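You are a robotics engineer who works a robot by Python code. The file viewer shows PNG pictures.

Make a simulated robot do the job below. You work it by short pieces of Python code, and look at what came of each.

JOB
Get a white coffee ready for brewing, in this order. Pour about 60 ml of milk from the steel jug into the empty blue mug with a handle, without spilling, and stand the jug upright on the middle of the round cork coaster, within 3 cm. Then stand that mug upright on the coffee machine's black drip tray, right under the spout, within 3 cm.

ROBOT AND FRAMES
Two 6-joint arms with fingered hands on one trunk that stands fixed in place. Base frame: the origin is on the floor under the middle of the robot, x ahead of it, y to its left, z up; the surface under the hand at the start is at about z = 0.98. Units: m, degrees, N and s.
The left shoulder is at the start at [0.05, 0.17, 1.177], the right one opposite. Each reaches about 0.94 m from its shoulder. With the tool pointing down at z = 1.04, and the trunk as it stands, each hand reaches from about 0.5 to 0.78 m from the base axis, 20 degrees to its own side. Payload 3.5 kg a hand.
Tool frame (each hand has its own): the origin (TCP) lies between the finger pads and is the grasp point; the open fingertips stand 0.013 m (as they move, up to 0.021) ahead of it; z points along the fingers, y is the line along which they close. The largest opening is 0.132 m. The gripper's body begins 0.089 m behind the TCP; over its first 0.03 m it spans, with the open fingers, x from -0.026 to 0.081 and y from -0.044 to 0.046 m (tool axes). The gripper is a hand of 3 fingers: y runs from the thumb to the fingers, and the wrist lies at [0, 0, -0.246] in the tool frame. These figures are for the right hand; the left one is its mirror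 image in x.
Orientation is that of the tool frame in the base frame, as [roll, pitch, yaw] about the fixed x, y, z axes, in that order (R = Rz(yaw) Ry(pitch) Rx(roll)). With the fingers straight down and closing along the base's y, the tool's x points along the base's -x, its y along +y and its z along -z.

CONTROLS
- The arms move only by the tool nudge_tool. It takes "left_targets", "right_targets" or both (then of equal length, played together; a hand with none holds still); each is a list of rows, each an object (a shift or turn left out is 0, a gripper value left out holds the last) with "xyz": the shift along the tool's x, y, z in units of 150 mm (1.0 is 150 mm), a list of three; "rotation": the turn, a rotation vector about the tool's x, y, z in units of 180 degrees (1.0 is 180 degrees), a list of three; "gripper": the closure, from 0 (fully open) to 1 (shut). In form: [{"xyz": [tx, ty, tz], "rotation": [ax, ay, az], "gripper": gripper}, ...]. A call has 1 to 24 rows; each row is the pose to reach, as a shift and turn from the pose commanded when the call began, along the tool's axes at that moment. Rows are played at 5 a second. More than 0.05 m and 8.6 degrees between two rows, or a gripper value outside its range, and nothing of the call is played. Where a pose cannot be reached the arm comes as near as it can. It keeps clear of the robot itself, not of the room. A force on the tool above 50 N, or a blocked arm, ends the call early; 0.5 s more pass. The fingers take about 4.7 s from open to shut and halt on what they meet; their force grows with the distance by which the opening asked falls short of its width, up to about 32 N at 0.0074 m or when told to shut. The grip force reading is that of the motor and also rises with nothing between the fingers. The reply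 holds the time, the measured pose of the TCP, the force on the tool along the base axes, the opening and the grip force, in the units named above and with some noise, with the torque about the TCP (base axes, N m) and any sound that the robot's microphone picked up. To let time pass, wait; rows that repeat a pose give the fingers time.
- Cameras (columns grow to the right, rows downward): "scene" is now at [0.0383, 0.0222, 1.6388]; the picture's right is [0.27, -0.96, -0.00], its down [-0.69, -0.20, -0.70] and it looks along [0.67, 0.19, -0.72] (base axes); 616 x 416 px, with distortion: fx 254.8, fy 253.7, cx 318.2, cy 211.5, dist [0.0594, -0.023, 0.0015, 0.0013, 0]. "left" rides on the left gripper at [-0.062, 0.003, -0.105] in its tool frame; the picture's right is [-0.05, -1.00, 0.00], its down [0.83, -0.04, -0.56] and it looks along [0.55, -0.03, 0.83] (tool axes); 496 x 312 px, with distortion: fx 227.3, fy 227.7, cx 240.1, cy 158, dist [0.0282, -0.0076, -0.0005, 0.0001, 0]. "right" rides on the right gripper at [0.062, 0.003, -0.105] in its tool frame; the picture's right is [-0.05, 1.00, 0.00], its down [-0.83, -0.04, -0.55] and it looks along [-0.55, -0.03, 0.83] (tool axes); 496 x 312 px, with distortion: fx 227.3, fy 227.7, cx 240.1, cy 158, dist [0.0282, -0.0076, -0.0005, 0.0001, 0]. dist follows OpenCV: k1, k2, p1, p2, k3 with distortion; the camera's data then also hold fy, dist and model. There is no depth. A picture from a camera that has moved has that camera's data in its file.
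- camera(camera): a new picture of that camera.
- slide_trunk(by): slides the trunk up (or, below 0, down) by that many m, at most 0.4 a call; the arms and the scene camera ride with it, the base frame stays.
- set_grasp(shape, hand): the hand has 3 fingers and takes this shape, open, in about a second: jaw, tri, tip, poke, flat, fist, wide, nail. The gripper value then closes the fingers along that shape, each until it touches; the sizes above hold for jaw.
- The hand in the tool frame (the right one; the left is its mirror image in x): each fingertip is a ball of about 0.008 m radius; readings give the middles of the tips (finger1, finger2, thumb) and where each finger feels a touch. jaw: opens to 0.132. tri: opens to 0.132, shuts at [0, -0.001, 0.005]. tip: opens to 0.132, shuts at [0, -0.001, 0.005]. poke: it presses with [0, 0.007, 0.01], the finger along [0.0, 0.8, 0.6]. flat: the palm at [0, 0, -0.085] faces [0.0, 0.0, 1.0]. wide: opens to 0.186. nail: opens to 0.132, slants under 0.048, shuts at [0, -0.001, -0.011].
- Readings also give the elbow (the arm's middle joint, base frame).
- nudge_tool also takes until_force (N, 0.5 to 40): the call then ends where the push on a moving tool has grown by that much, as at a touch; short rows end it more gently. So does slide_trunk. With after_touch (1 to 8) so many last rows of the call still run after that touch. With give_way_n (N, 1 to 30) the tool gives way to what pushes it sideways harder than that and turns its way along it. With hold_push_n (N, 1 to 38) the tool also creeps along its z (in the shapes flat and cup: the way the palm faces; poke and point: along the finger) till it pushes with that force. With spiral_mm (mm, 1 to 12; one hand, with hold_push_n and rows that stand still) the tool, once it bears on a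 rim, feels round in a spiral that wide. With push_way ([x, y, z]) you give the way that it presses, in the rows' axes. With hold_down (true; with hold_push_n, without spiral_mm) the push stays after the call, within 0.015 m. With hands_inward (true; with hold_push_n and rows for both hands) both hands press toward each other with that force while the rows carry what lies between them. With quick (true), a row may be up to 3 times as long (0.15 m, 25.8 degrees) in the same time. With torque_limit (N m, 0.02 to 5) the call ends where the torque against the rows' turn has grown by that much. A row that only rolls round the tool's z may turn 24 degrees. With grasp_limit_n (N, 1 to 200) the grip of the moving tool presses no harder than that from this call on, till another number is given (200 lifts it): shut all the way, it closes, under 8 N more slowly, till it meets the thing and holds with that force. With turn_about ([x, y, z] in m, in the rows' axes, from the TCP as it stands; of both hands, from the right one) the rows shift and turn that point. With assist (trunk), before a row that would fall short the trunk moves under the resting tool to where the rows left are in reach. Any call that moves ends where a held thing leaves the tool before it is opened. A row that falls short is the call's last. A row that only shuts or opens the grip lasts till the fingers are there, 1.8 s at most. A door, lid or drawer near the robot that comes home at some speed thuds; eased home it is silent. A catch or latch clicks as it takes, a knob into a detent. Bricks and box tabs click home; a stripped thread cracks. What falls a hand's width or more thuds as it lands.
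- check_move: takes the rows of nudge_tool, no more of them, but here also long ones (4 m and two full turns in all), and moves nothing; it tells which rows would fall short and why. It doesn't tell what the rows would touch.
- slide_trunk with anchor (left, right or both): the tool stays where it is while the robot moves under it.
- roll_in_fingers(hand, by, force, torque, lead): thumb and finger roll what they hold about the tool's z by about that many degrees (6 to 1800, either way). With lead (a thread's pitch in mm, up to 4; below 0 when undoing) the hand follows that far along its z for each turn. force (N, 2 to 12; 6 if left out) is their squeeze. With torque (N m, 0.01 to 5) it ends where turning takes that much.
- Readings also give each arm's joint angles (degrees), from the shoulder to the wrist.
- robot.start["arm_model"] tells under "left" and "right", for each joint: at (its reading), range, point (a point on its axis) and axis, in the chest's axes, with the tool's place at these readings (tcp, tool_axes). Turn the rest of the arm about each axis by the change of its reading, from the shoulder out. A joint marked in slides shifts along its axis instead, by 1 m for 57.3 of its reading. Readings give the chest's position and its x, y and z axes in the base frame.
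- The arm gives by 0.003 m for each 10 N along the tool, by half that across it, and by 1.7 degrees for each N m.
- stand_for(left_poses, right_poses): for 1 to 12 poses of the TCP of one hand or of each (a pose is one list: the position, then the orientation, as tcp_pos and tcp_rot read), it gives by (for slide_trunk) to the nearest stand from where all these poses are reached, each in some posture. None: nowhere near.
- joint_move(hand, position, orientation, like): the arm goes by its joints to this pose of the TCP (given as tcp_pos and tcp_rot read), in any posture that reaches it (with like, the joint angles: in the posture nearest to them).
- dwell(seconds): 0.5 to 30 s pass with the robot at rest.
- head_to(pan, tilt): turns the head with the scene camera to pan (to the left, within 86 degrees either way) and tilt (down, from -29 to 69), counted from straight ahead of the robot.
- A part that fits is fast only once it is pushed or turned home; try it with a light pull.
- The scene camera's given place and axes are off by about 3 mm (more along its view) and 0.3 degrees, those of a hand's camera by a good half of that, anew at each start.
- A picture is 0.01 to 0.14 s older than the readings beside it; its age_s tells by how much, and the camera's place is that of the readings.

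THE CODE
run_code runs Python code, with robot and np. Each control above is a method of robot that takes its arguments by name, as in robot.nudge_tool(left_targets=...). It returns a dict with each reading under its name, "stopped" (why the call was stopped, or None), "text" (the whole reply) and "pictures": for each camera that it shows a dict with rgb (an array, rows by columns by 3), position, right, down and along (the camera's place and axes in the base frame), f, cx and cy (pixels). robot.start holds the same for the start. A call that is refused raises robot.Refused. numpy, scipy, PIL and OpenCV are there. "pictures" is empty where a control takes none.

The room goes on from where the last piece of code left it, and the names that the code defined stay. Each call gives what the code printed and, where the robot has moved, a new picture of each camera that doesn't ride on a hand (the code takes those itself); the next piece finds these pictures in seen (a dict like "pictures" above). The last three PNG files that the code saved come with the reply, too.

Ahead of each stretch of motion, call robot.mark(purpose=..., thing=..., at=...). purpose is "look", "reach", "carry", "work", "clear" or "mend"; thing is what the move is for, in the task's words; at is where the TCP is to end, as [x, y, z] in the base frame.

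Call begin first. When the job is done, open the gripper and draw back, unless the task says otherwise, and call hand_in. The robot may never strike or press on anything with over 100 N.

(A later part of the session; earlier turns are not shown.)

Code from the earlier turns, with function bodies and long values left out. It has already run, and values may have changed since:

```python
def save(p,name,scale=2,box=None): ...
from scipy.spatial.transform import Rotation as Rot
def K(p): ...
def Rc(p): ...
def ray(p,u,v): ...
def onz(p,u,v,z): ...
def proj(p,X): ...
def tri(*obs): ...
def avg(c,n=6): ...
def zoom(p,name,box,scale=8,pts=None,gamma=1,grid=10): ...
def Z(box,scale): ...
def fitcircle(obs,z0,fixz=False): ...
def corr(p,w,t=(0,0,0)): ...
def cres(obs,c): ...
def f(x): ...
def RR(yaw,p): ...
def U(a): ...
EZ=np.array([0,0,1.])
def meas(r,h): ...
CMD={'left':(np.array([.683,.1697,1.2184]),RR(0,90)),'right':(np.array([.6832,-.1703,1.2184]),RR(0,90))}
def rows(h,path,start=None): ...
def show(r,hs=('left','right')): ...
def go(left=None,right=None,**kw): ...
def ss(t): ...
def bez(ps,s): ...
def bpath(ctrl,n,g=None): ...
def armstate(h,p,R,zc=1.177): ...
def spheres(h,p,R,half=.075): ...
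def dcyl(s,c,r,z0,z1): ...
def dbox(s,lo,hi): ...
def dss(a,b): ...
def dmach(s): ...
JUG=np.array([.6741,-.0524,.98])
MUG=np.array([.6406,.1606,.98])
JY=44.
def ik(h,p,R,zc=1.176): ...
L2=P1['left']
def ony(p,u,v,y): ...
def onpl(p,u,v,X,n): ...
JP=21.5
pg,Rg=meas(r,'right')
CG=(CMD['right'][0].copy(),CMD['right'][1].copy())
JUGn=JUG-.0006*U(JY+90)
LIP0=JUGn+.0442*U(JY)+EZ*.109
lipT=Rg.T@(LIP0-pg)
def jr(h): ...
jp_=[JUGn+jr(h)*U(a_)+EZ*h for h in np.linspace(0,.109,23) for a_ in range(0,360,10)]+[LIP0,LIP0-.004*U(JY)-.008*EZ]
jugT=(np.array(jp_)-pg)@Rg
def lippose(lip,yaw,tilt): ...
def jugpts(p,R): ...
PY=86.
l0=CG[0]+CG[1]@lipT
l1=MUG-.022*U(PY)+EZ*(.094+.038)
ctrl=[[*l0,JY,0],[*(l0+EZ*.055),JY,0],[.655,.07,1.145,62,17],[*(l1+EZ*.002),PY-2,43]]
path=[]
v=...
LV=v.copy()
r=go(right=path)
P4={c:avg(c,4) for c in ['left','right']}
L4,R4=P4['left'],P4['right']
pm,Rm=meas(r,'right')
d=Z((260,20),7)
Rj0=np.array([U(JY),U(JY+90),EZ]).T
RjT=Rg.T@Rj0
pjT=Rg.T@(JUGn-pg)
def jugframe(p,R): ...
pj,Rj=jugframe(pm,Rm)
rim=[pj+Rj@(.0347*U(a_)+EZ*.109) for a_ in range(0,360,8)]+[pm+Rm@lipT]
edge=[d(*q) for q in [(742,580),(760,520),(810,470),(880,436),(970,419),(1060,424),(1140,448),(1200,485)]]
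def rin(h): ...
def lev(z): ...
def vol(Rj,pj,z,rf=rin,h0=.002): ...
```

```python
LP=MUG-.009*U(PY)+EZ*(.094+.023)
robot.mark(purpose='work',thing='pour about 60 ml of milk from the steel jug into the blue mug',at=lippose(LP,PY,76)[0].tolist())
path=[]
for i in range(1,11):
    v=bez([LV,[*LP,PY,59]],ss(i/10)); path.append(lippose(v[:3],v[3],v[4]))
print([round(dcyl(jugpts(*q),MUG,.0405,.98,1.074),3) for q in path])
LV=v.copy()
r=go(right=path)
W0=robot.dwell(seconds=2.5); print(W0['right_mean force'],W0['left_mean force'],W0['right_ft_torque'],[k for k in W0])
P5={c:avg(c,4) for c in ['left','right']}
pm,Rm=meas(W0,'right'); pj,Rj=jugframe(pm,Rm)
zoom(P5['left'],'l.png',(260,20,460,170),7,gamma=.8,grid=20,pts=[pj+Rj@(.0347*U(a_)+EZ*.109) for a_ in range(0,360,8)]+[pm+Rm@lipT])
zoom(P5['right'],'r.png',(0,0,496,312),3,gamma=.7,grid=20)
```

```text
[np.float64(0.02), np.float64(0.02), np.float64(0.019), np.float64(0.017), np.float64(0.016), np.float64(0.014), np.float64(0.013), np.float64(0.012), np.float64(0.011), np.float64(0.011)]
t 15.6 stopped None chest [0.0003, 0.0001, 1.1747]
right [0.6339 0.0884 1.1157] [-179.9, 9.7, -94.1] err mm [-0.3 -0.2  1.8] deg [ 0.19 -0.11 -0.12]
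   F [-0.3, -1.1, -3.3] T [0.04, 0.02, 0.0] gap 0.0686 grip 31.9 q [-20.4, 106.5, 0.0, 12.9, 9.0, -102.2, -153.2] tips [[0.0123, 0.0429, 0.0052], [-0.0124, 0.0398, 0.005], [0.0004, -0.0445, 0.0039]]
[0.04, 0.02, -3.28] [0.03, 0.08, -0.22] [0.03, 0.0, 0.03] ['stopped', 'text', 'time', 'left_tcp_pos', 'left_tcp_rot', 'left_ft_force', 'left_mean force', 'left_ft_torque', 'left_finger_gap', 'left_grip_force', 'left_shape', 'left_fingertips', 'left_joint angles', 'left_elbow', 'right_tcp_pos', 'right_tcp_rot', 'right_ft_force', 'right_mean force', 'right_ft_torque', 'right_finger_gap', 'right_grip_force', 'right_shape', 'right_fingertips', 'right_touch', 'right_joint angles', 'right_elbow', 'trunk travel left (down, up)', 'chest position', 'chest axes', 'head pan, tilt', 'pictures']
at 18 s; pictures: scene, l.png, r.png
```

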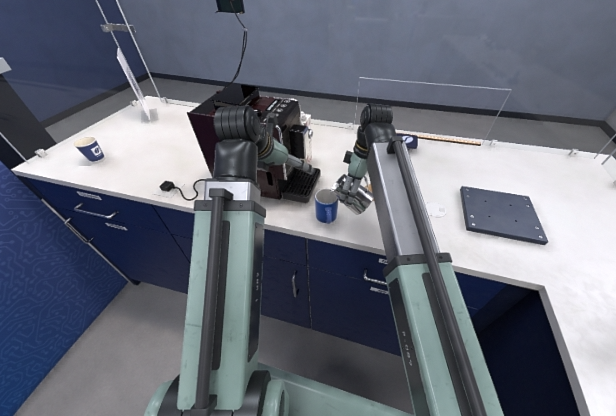

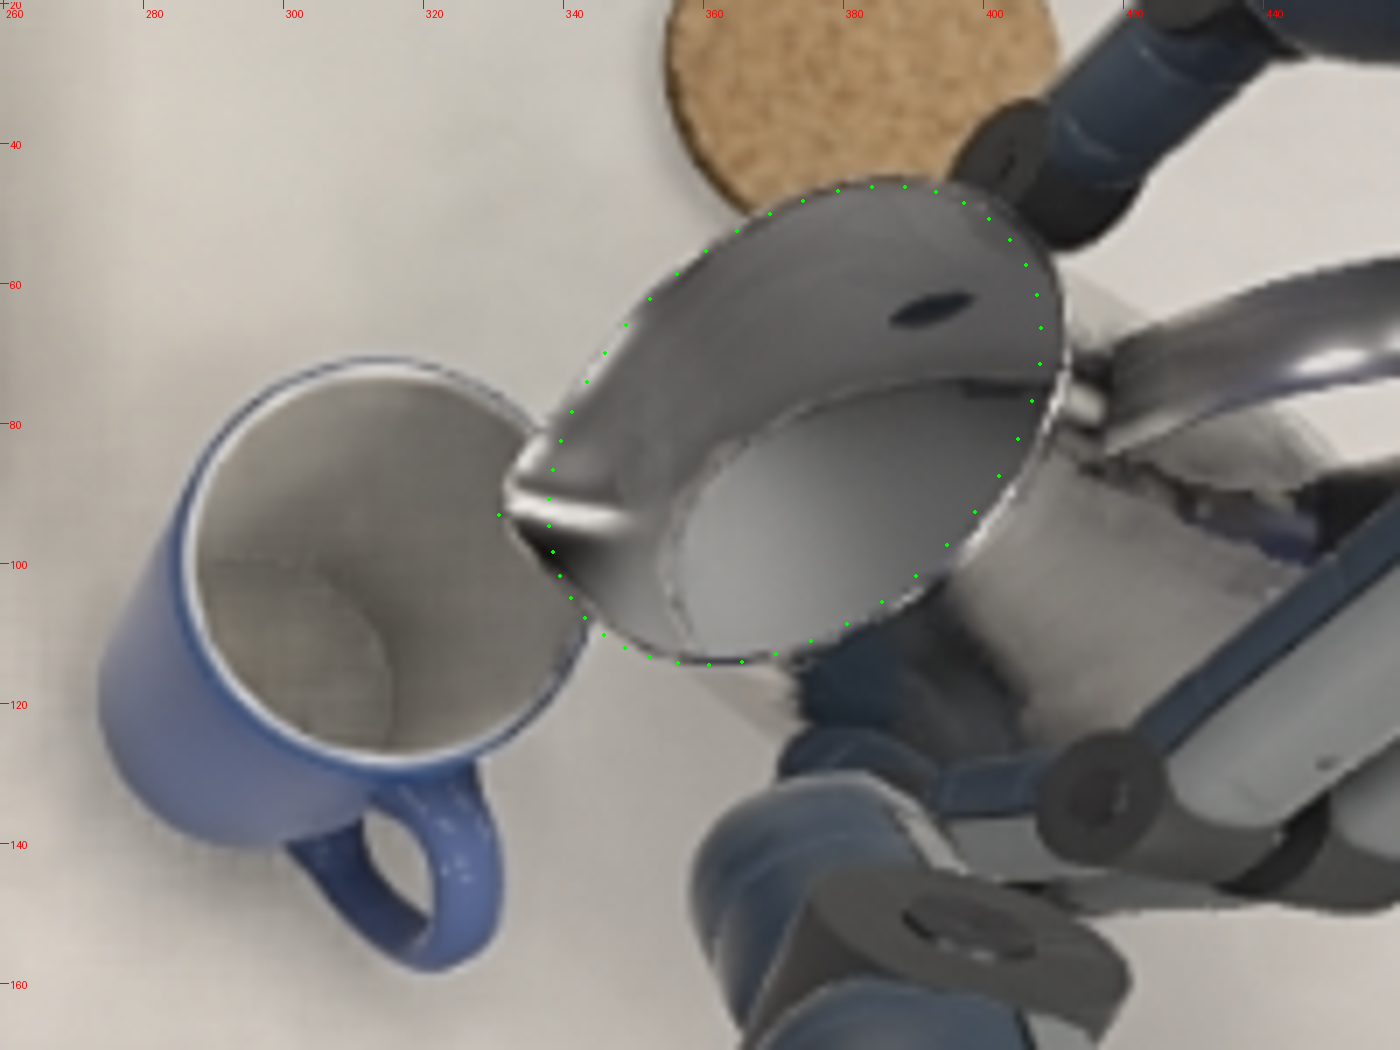

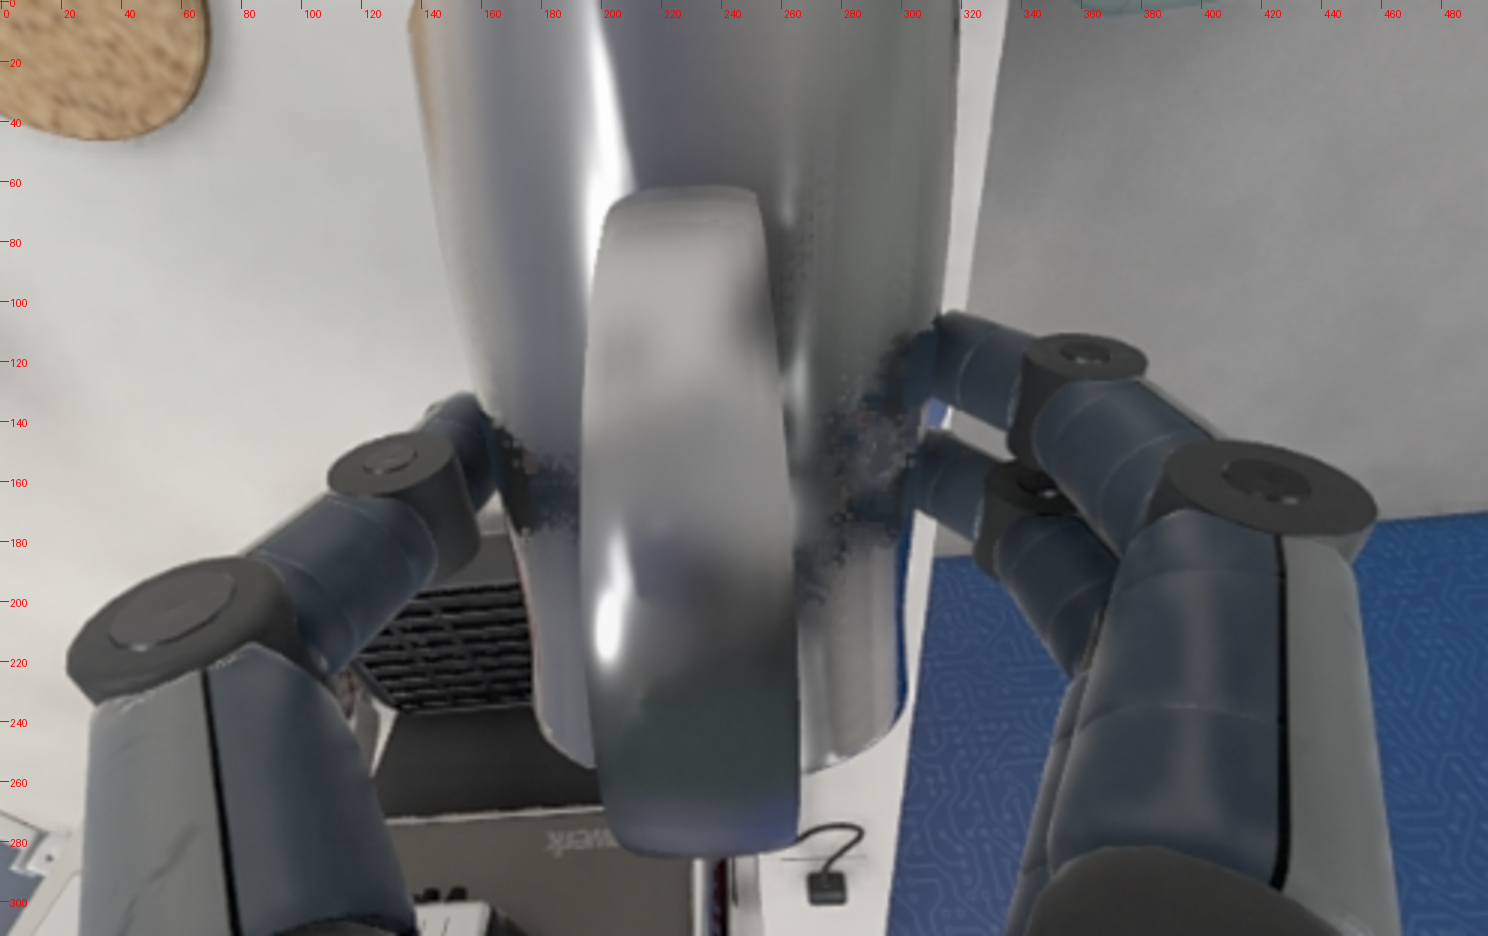

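```python
def tilt_to(t,n,lp=None,hold=0):
    global LV
    path=[]
    for i in range(1,n+1):
        v=bez([LV,[*(LP if lp is None else lp),PY,t]],ss(i/n)); path.append(lippose(v[:3],v[3],v[4]))
    LV=v.copy(); return go(right=path+[path[-1]]*hold)
def mugr(z): return .0329+(.0363-.0329)*(z-.99)/.084
def look(n=4):
    p=avg('left',n); zoom(p,'l.png',(270,40,420,150),9,gamma=.9,grid=10); return p
LP=MUG-.010*U(PY)+EZ*(.094+.020)
r=tilt_to(68,10)
L6=look()
```

```text
t 20.6 stopped None chest [0.0003, 0.0001, 1.1747]
right [0.6349 0.091  1.1213] [-179.9, 0.5, -94.2] err mm [0.5 0.  0.7] deg [-0.01 -0.1  -0.2 ]
   F [-0.2, -0.3, -3.3] T [0.07, -0.02, -0.02] gap 0.0686 grip 32.2 q [-23.9, 106.8, 0.0, 14.1, 0.5, -106.5, -151.9] tips [[0.0116, 0.0421, 0.0051], [-0.0124, 0.0398, 0.005], [0.0004, -0.0445, 0.0039]]
at 21 s; pictures: scene, l.png
```

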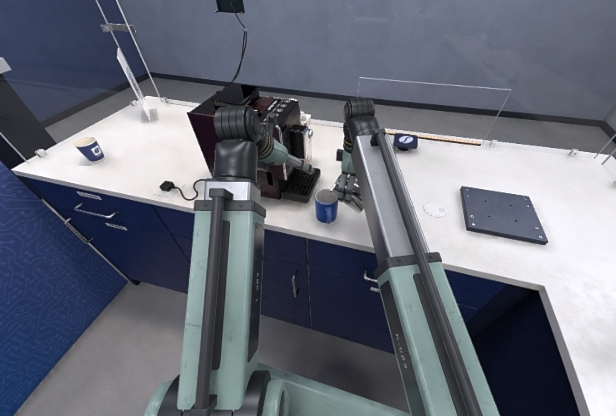

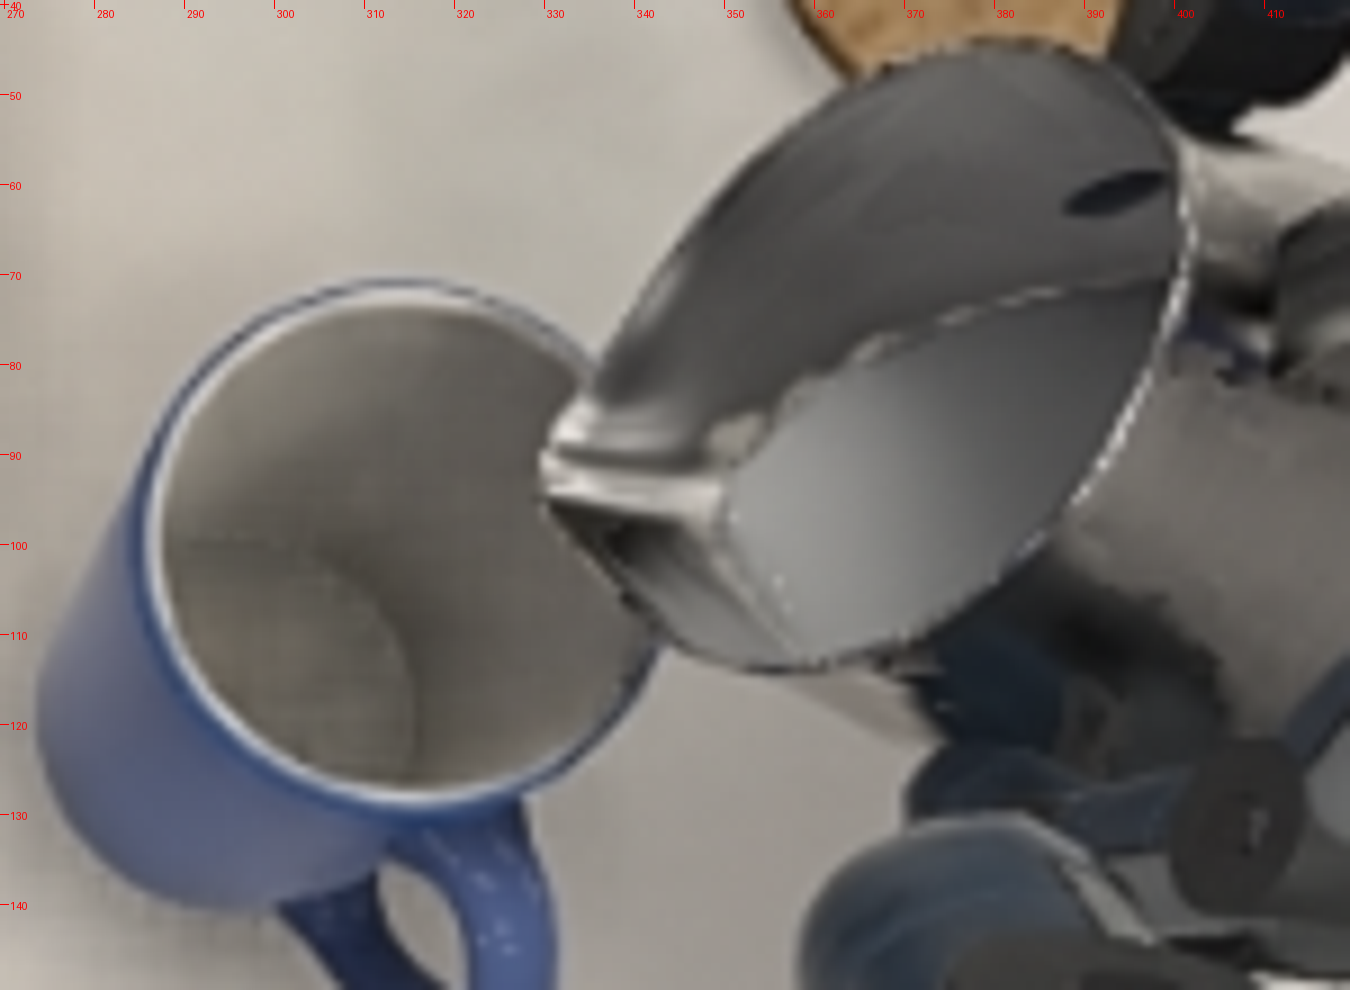

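```python
LP=MUG-.010*U(PY)+EZ*(.094+.018)
r=tilt_to(72,7)
L7=look(2)
```

```text
t 22.7 stopped None chest [0.0003, 0.0001, 1.1747]
right [0.6334 0.0945 1.1239] [179.9, -3.5, -94.3] err mm [-1.1  1.5  1.2] deg [ 0.01  0.1  -0.31]
   F [0.0, -0.1, -3.0] T [0.01, 0.0, -0.02] gap 0.0686 grip 32.1 q [-25.4, 106.7, 0.0, 14.6, -3.2, -108.3, -151.4] tips [[0.0116, 0.0421, 0.0051], [-0.0124, 0.0398, 0.005], [0.0004, -0.0445, 0.0039]]
at 24 s; pictures: scene, l.png
```

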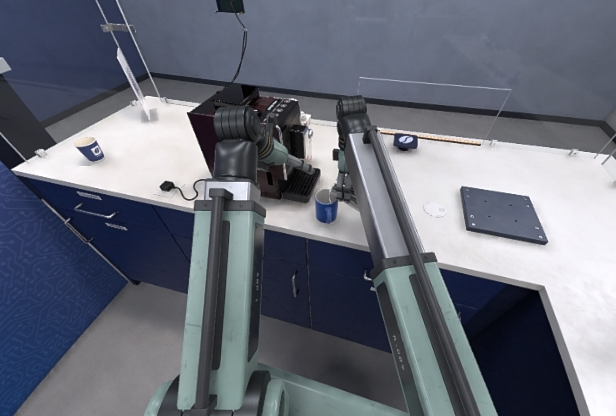

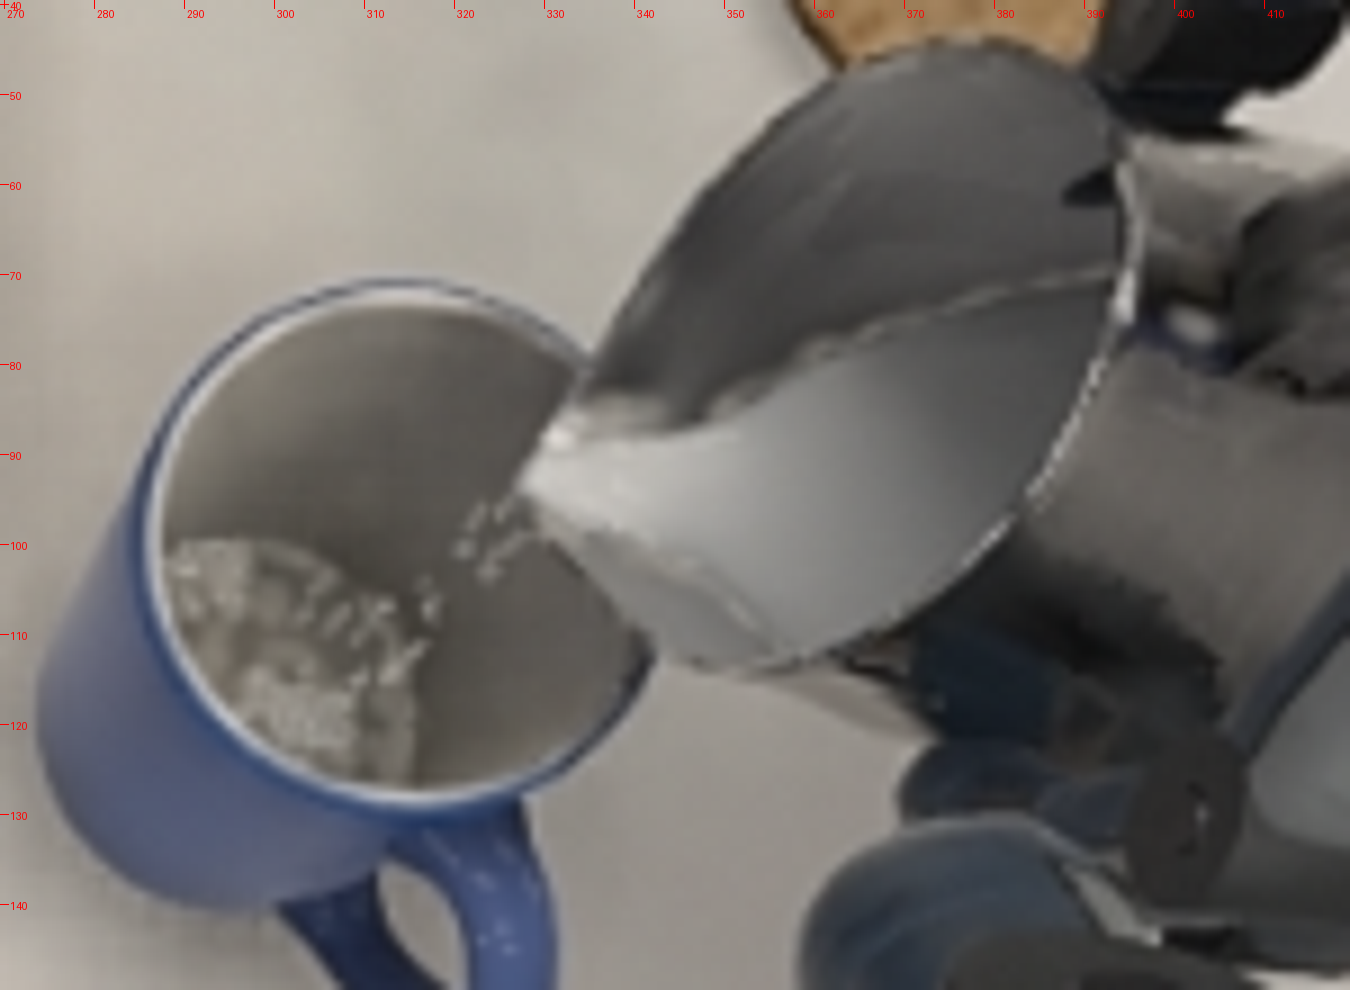

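```python
LP=MUG-.010*U(PY)+EZ*(.094+.016)
r=tilt_to(76,8)
W1=robot.dwell(seconds=2); print(W1['right_mean force'],W1['left_mean force'])
L8=look(3)
from scipy.ndimage import map_coordinates, gaussian_filter1d
def prof(p,cam=L2,zs_=np.arange(.982,1.03,.0005),angs=range(-80,5,2)):
    g=np.asarray(p['rgb']).mean(2); o=[]
    for z in zs_:
        uv=proj(cam,[[*(np.array([.6405,.1604])+mugr(z)*U(a_)[:2]),z] for a_ in angs]); o.append(map_coordinates(g,[uv[:,1],uv[:,0]],order=3).mean())
    return zs_,np.array(o)
def level(p):
    z,o=prof(p); g=np.gradient(o); i=np.argmin(g); w=np.clip(-g[max(i-4,0):i+5]+g[i]*.5,0,None); return (z[max(i-4,0):i+5]*w).sum()/w.sum(),g[i]
for p in (L2,P5['left'],L6,L7,L8): print(level(p))
print(np.round(prof(L6)[1][:50]));print(np.round(prof(L8)[1][:60]))
```

```text
t 29.0 stopped None chest [0.0003, 0.0001, 1.1747]
right [0.6336 0.096  1.125 ] [179.9, -7.5, -94.2] err mm [-1.1  0.7  0.3] deg [ 0.01  0.1  -0.21]
   F [-0.4, 0.3, -3.0] T [0.05, -0.02, -0.02] gap 0.0686 grip 32.6 q [-26.9, 106.5, 0.0, 15.2, -6.7, -110.3, -151.0] tips [[0.0116, 0.0421, 0.0051], [-0.0124, 0.0398, 0.005], [0.0004, -0.0445, 0.0039]]
[0.07, -0.09, -3.0] [-0.09, -0.14, 0.16]
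(np.float64(0.9868796522818127), np.float64(-0.8251011836652467))
(np.float64(0.9881298858514996), np.float64(-0.9955599876175683))
(np.float64(0.9883555767188337), np.float64(-1.0801928513245826))
(np.float64(0.9880355324355808), np.float64(-2.7214796714185994))
(np.float64(0.9983972630425847), np.float64(-4.544749095668898))
[73. 73. 73. 73. 73. 73. 73. 73. 72. 72. 71. 70. 69. 68. 67. 66. 65. 64.
 64. 63. 63. 63. 64. 64. 64. 64. 65. 65. 65. 65. 66. 66. 66. 66. 67. 67.
 67. 68. 68. 68. 68. 69. 69. 69. 70. 70. 71. 71. 71. 71.]
[122. 122. 121. 120. 120. 119. 119. 119. 119. 119. 119. 120. 120. 121.
 121. 121. 121. 121. 121. 121. 121. 120. 120. 119. 118. 118. 116. 115.
 112. 109. 106. 102.  98.  93.  89.  84.  81.  77.  75.  73.  72.  72.
  72.  72.  72.  73.  73.  73.  73.  73.  73.  73.  73.  73.  73.  73.
  73.  73.  73.  74.]
at 33 s; pictures: scene, l.png
```

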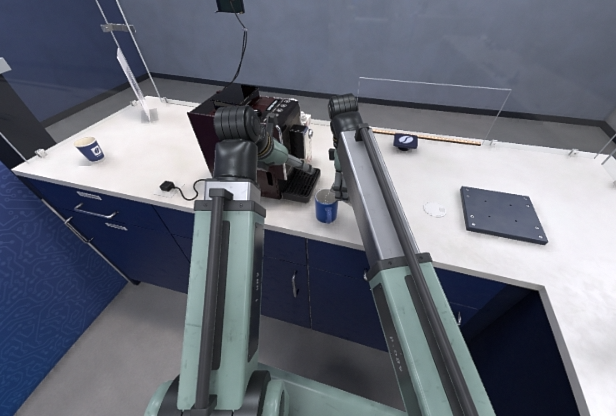

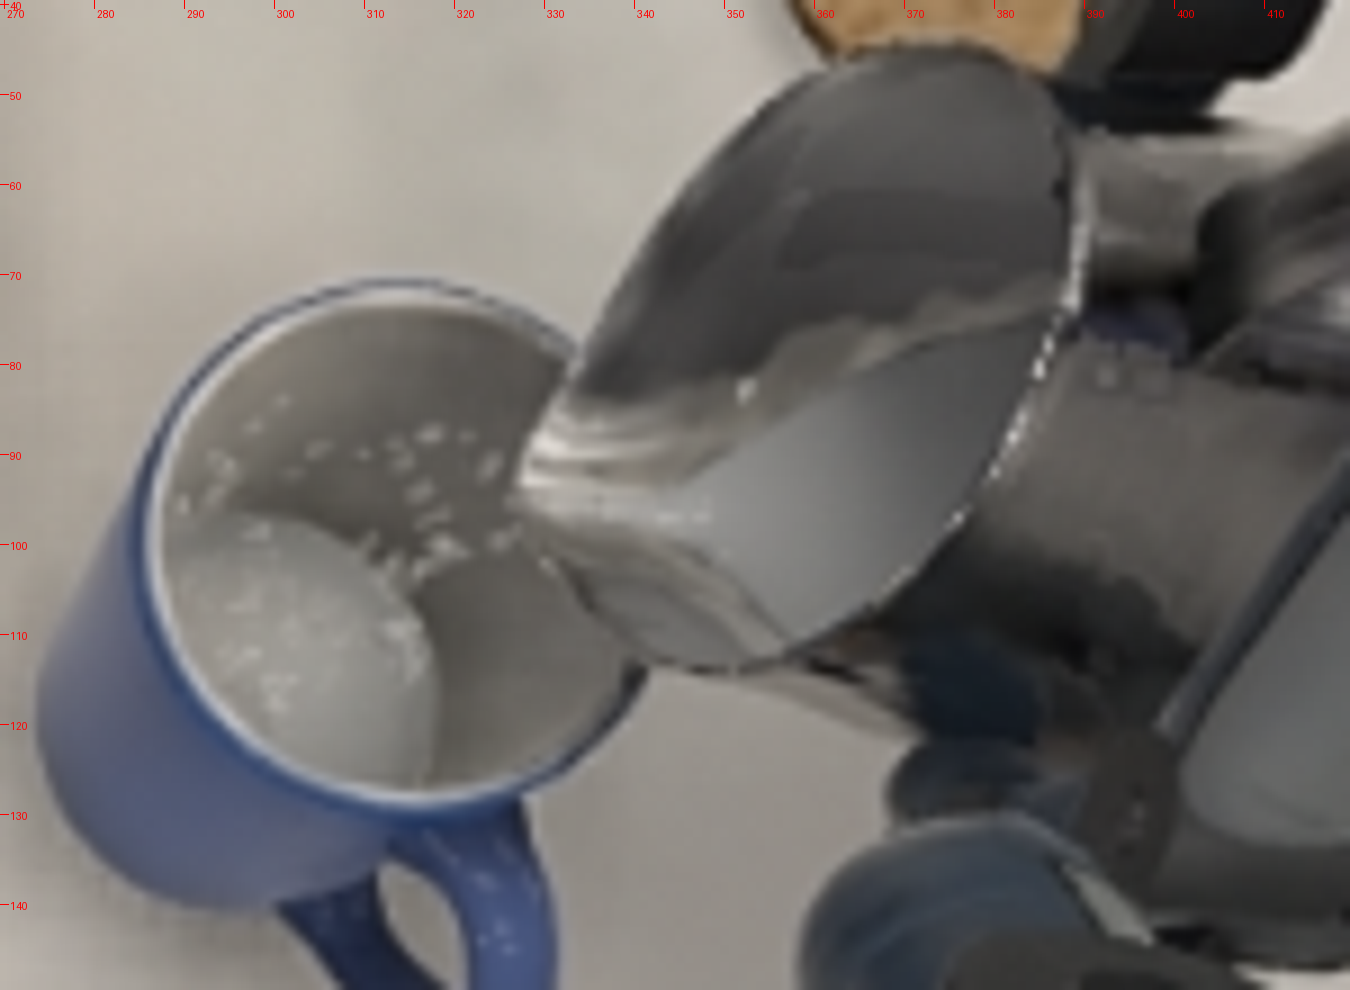

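```python
def ml(z,z0=.9876): 
    zz=np.linspace(z0,z,50); return np.pi*np.mean(mugr(zz)**2)*(z-z0)*1e6
L9=avg('left',1); z=level(L9)[0]; print(z,ml(z))
tt=min(79,76+(57-ml(z))/6.5); print(tt)
LP=MUG-.011*U(PY)+EZ*(.094+.014)
r=tilt_to(tt,6)
W2=robot.dwell(seconds=2.5); print(W2['right_mean force'],W2['left_mean force'])
L10=look(2); z=level(L10)[0]; print(z,ml(z))
```

```text
0.9983909079191988 36.96590346433421
79
t 38.6 stopped None chest [0.0003, 0.0001, 1.1747]
right [0.6341 0.0966 1.1262] [-180.0, -10.3, -94.2] err mm [-0.6  0.4  0.7] deg [ 0.2  -0.01 -0.2 ]
   F [0.7, -0.2, -3.5] T [0.05, 0.01, 0.05] gap 0.0686 grip 31.4 q [-27.8, 106.3, 0.0, 15.6, -9.4, -111.5, -151.0] tips [[0.0116, 0.0421, 0.0051], [-0.0124, 0.0398, 0.005], [0.0004, -0.0445, 0.0039]]
[0.23, -0.06, -2.81] [0.15, 0.04, -0.06]
1.0026287155878228 51.75166986961331
at 43 s; pictures: scene, l.png
```

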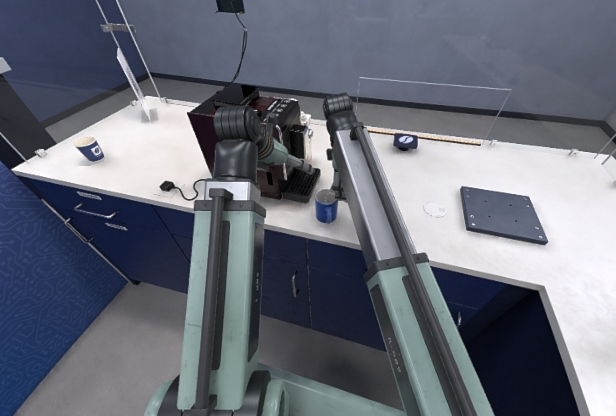

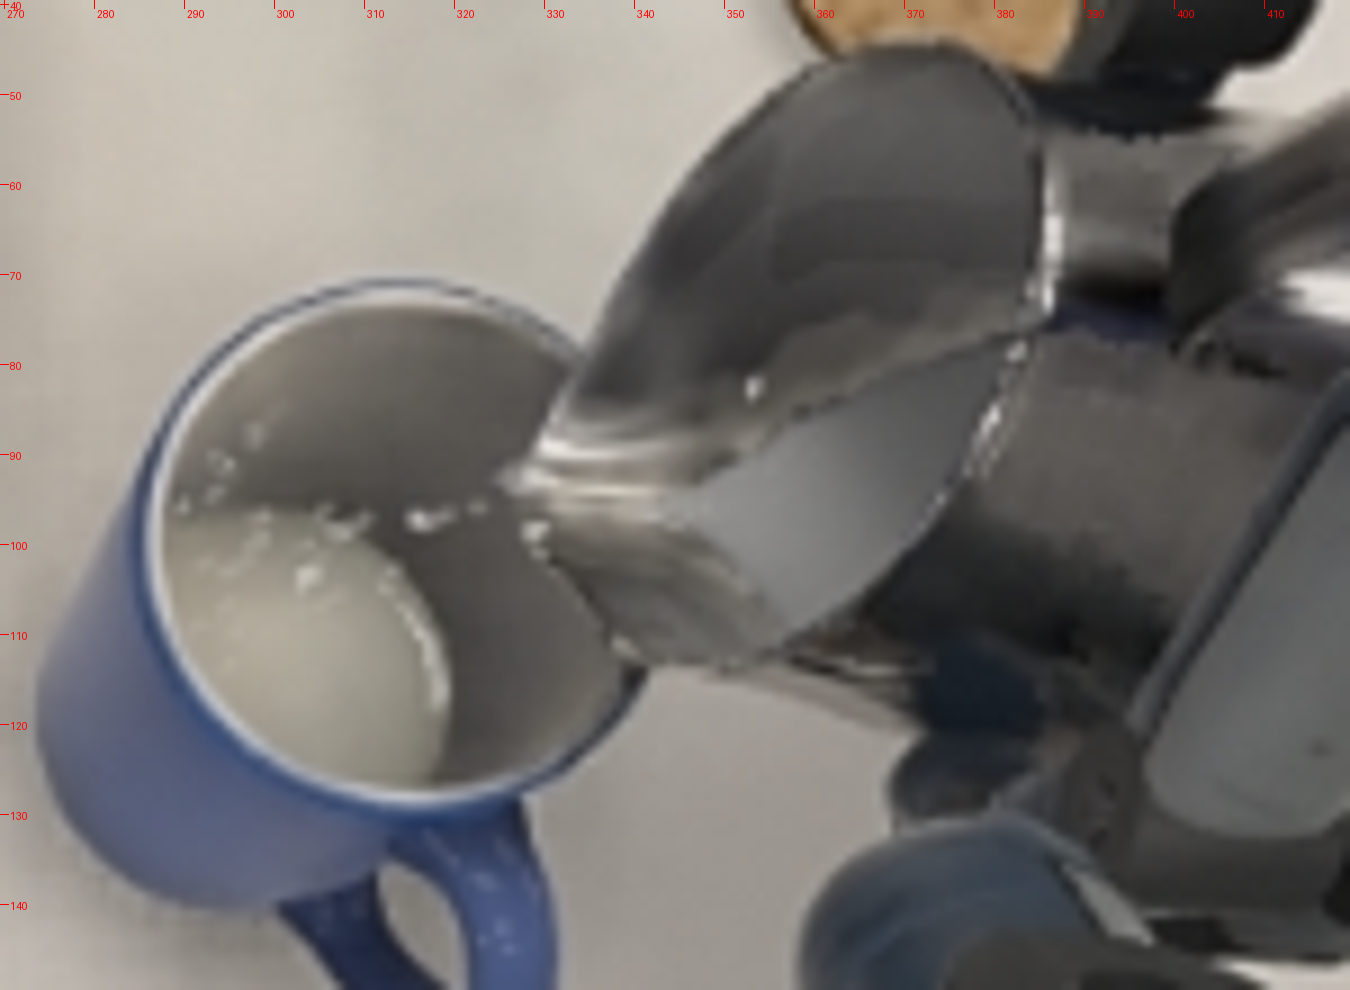

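```python
LP=MUG-.012*U(PY)+EZ*(.094+.013)
print(robot.check_move(right_targets=rows('right',[lippose(LP,PY,80.5)]))['text'].split('\n')[0])
z=level(avg('left',1))[0]; print(z,ml(z))
r=tilt_to(80.5,4)
W3=robot.dwell(seconds=2.5); print(W3['right_mean force'],W3['left_mean force'],W3['right_tcp_rot'])
L11=look(2); z=level(L11)[0]; print(z,ml(z))
```

```text
every row is in reach
1.0038514525717508 56.0461523690517
t 47.8 stopped None chest [0.0003, 0.0001, 1.1747]
right [0.6346 0.0964 1.1267] [-179.9, -11.8, -94.3] err mm [-0.1  0.2  0.8] deg [ 0.19 -0.11 -0.28]
   F [-0.2, 0.1, -2.7] T [0.05, -0.01, 0.02] gap 0.0686 grip 31.9 q [-28.3, 106.1, 0.0, 15.7, -10.7, -112.1, -151.0] tips [[0.0116, 0.0421, 0.0051], [-0.0124, 0.0398, 0.005], [0.0004, -0.0445, 0.0039]]
[-0.04, 0.13, -2.71] [0.03, -0.02, -0.12] [-179.9, -11.8, -94.3]
1.0050922462735905 60.4170620982978
at 52 s; pictures: scene, l.png
```

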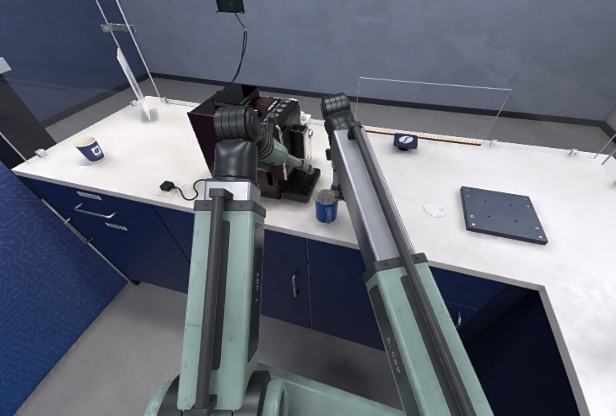

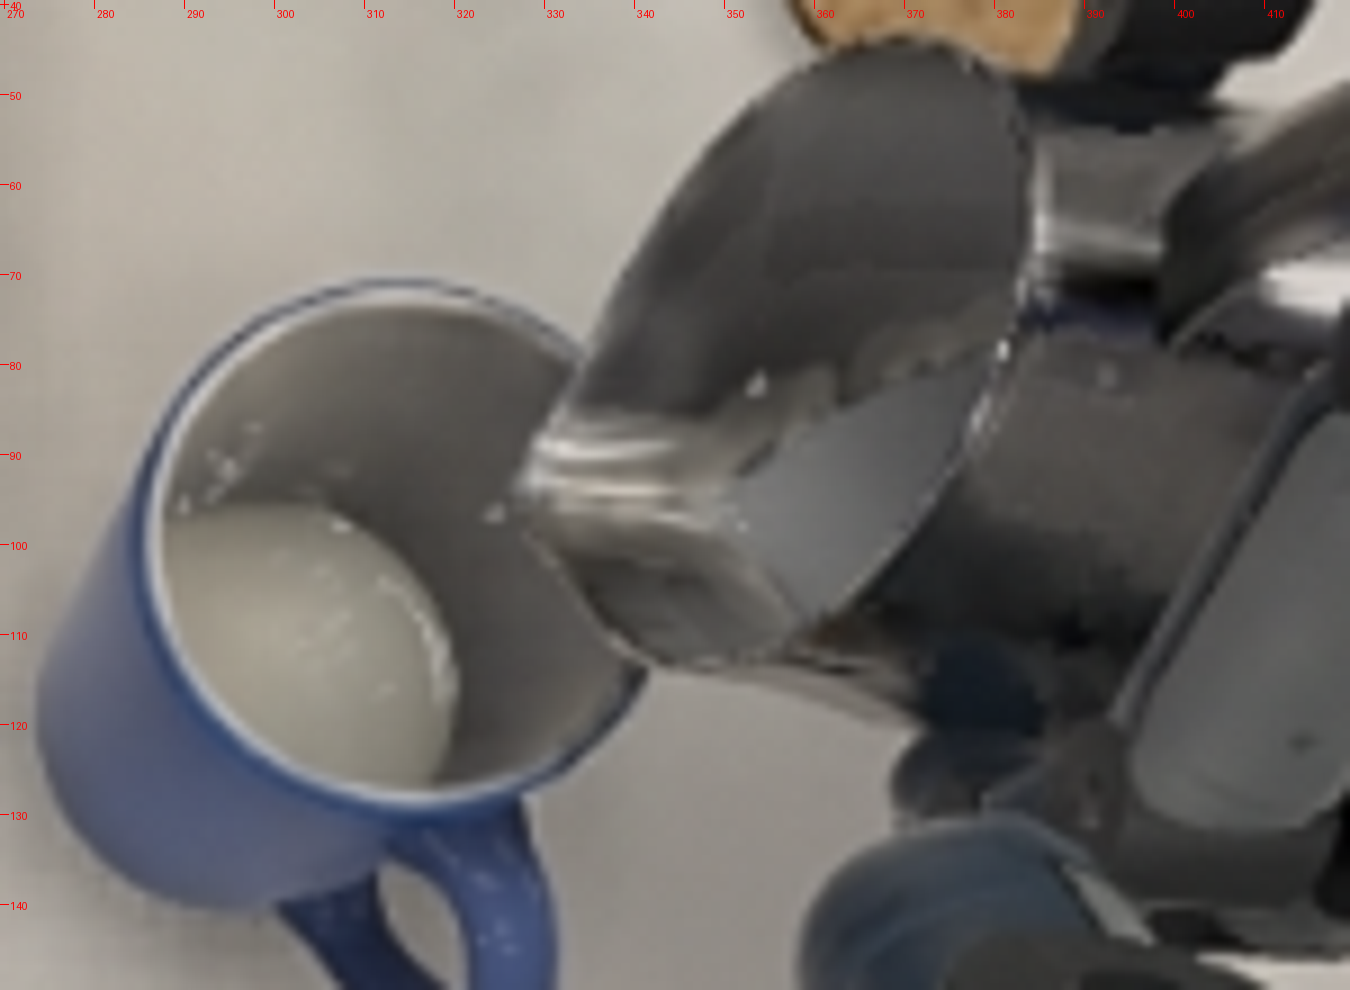

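```python
lp=MUG-.016*U(PY)+EZ*(.094+.033)
print([round(dcyl(jugpts(*lippose(v[:3],v[3],v[4])),MUG,.0405,.98,1.074),3) for v in [bez([LV,[*lp,PY,52]],s) for s in np.linspace(0,1,8)]])
r=tilt_to(52,9,lp=lp)
P6={c:avg(c,3) for c in ['left','right']}
z=level(P6['left'])[0]; print(z,ml(z))
pm,Rm=meas(r,'right'); pj,Rj=jugframe(pm,Rm)
zoom(P6['left'],'l.png',(260,20,460,170),7,gamma=.8,grid=20,pts=[pj+Rj@(.0347*U(a_)+EZ*.109) for a_ in range(0,360,8)]+[pm+Rm@lipT])
zoom(P6['right'],'r.png',(0,0,496,312),3,gamma=.7,grid=20)
```

```text
[np.float64(0.013), np.float64(0.016), np.float64(0.017), np.float64(0.018), np.float64(0.018), np.float64(0.018), np.float64(0.018), np.float64(0.018)]
t 57.2 stopped None chest [0.0003, 0.0001, 1.1747]
right [0.6329 0.0804 1.1169] [-179.9, 16.6, -94.2] err mm [-0.7  0.4  0.8] deg [ 0.09 -0.1  -0.23]
   F [-0.1, 0.1, -3.2] T [0.01, -0.01, 0.0] gap 0.0686 grip 31.9 q [-17.3, 106.4, 0.0, 12.1, 15.5, -99.8, -154.9] tips [[0.0116, 0.0421, 0.0051], [-0.0124, 0.0398, 0.005], [0.0004, -0.0445, 0.0039]]
1.0045967943292156 58.67017438710767
at 57 s; pictures: scene, l.png, r.png
```

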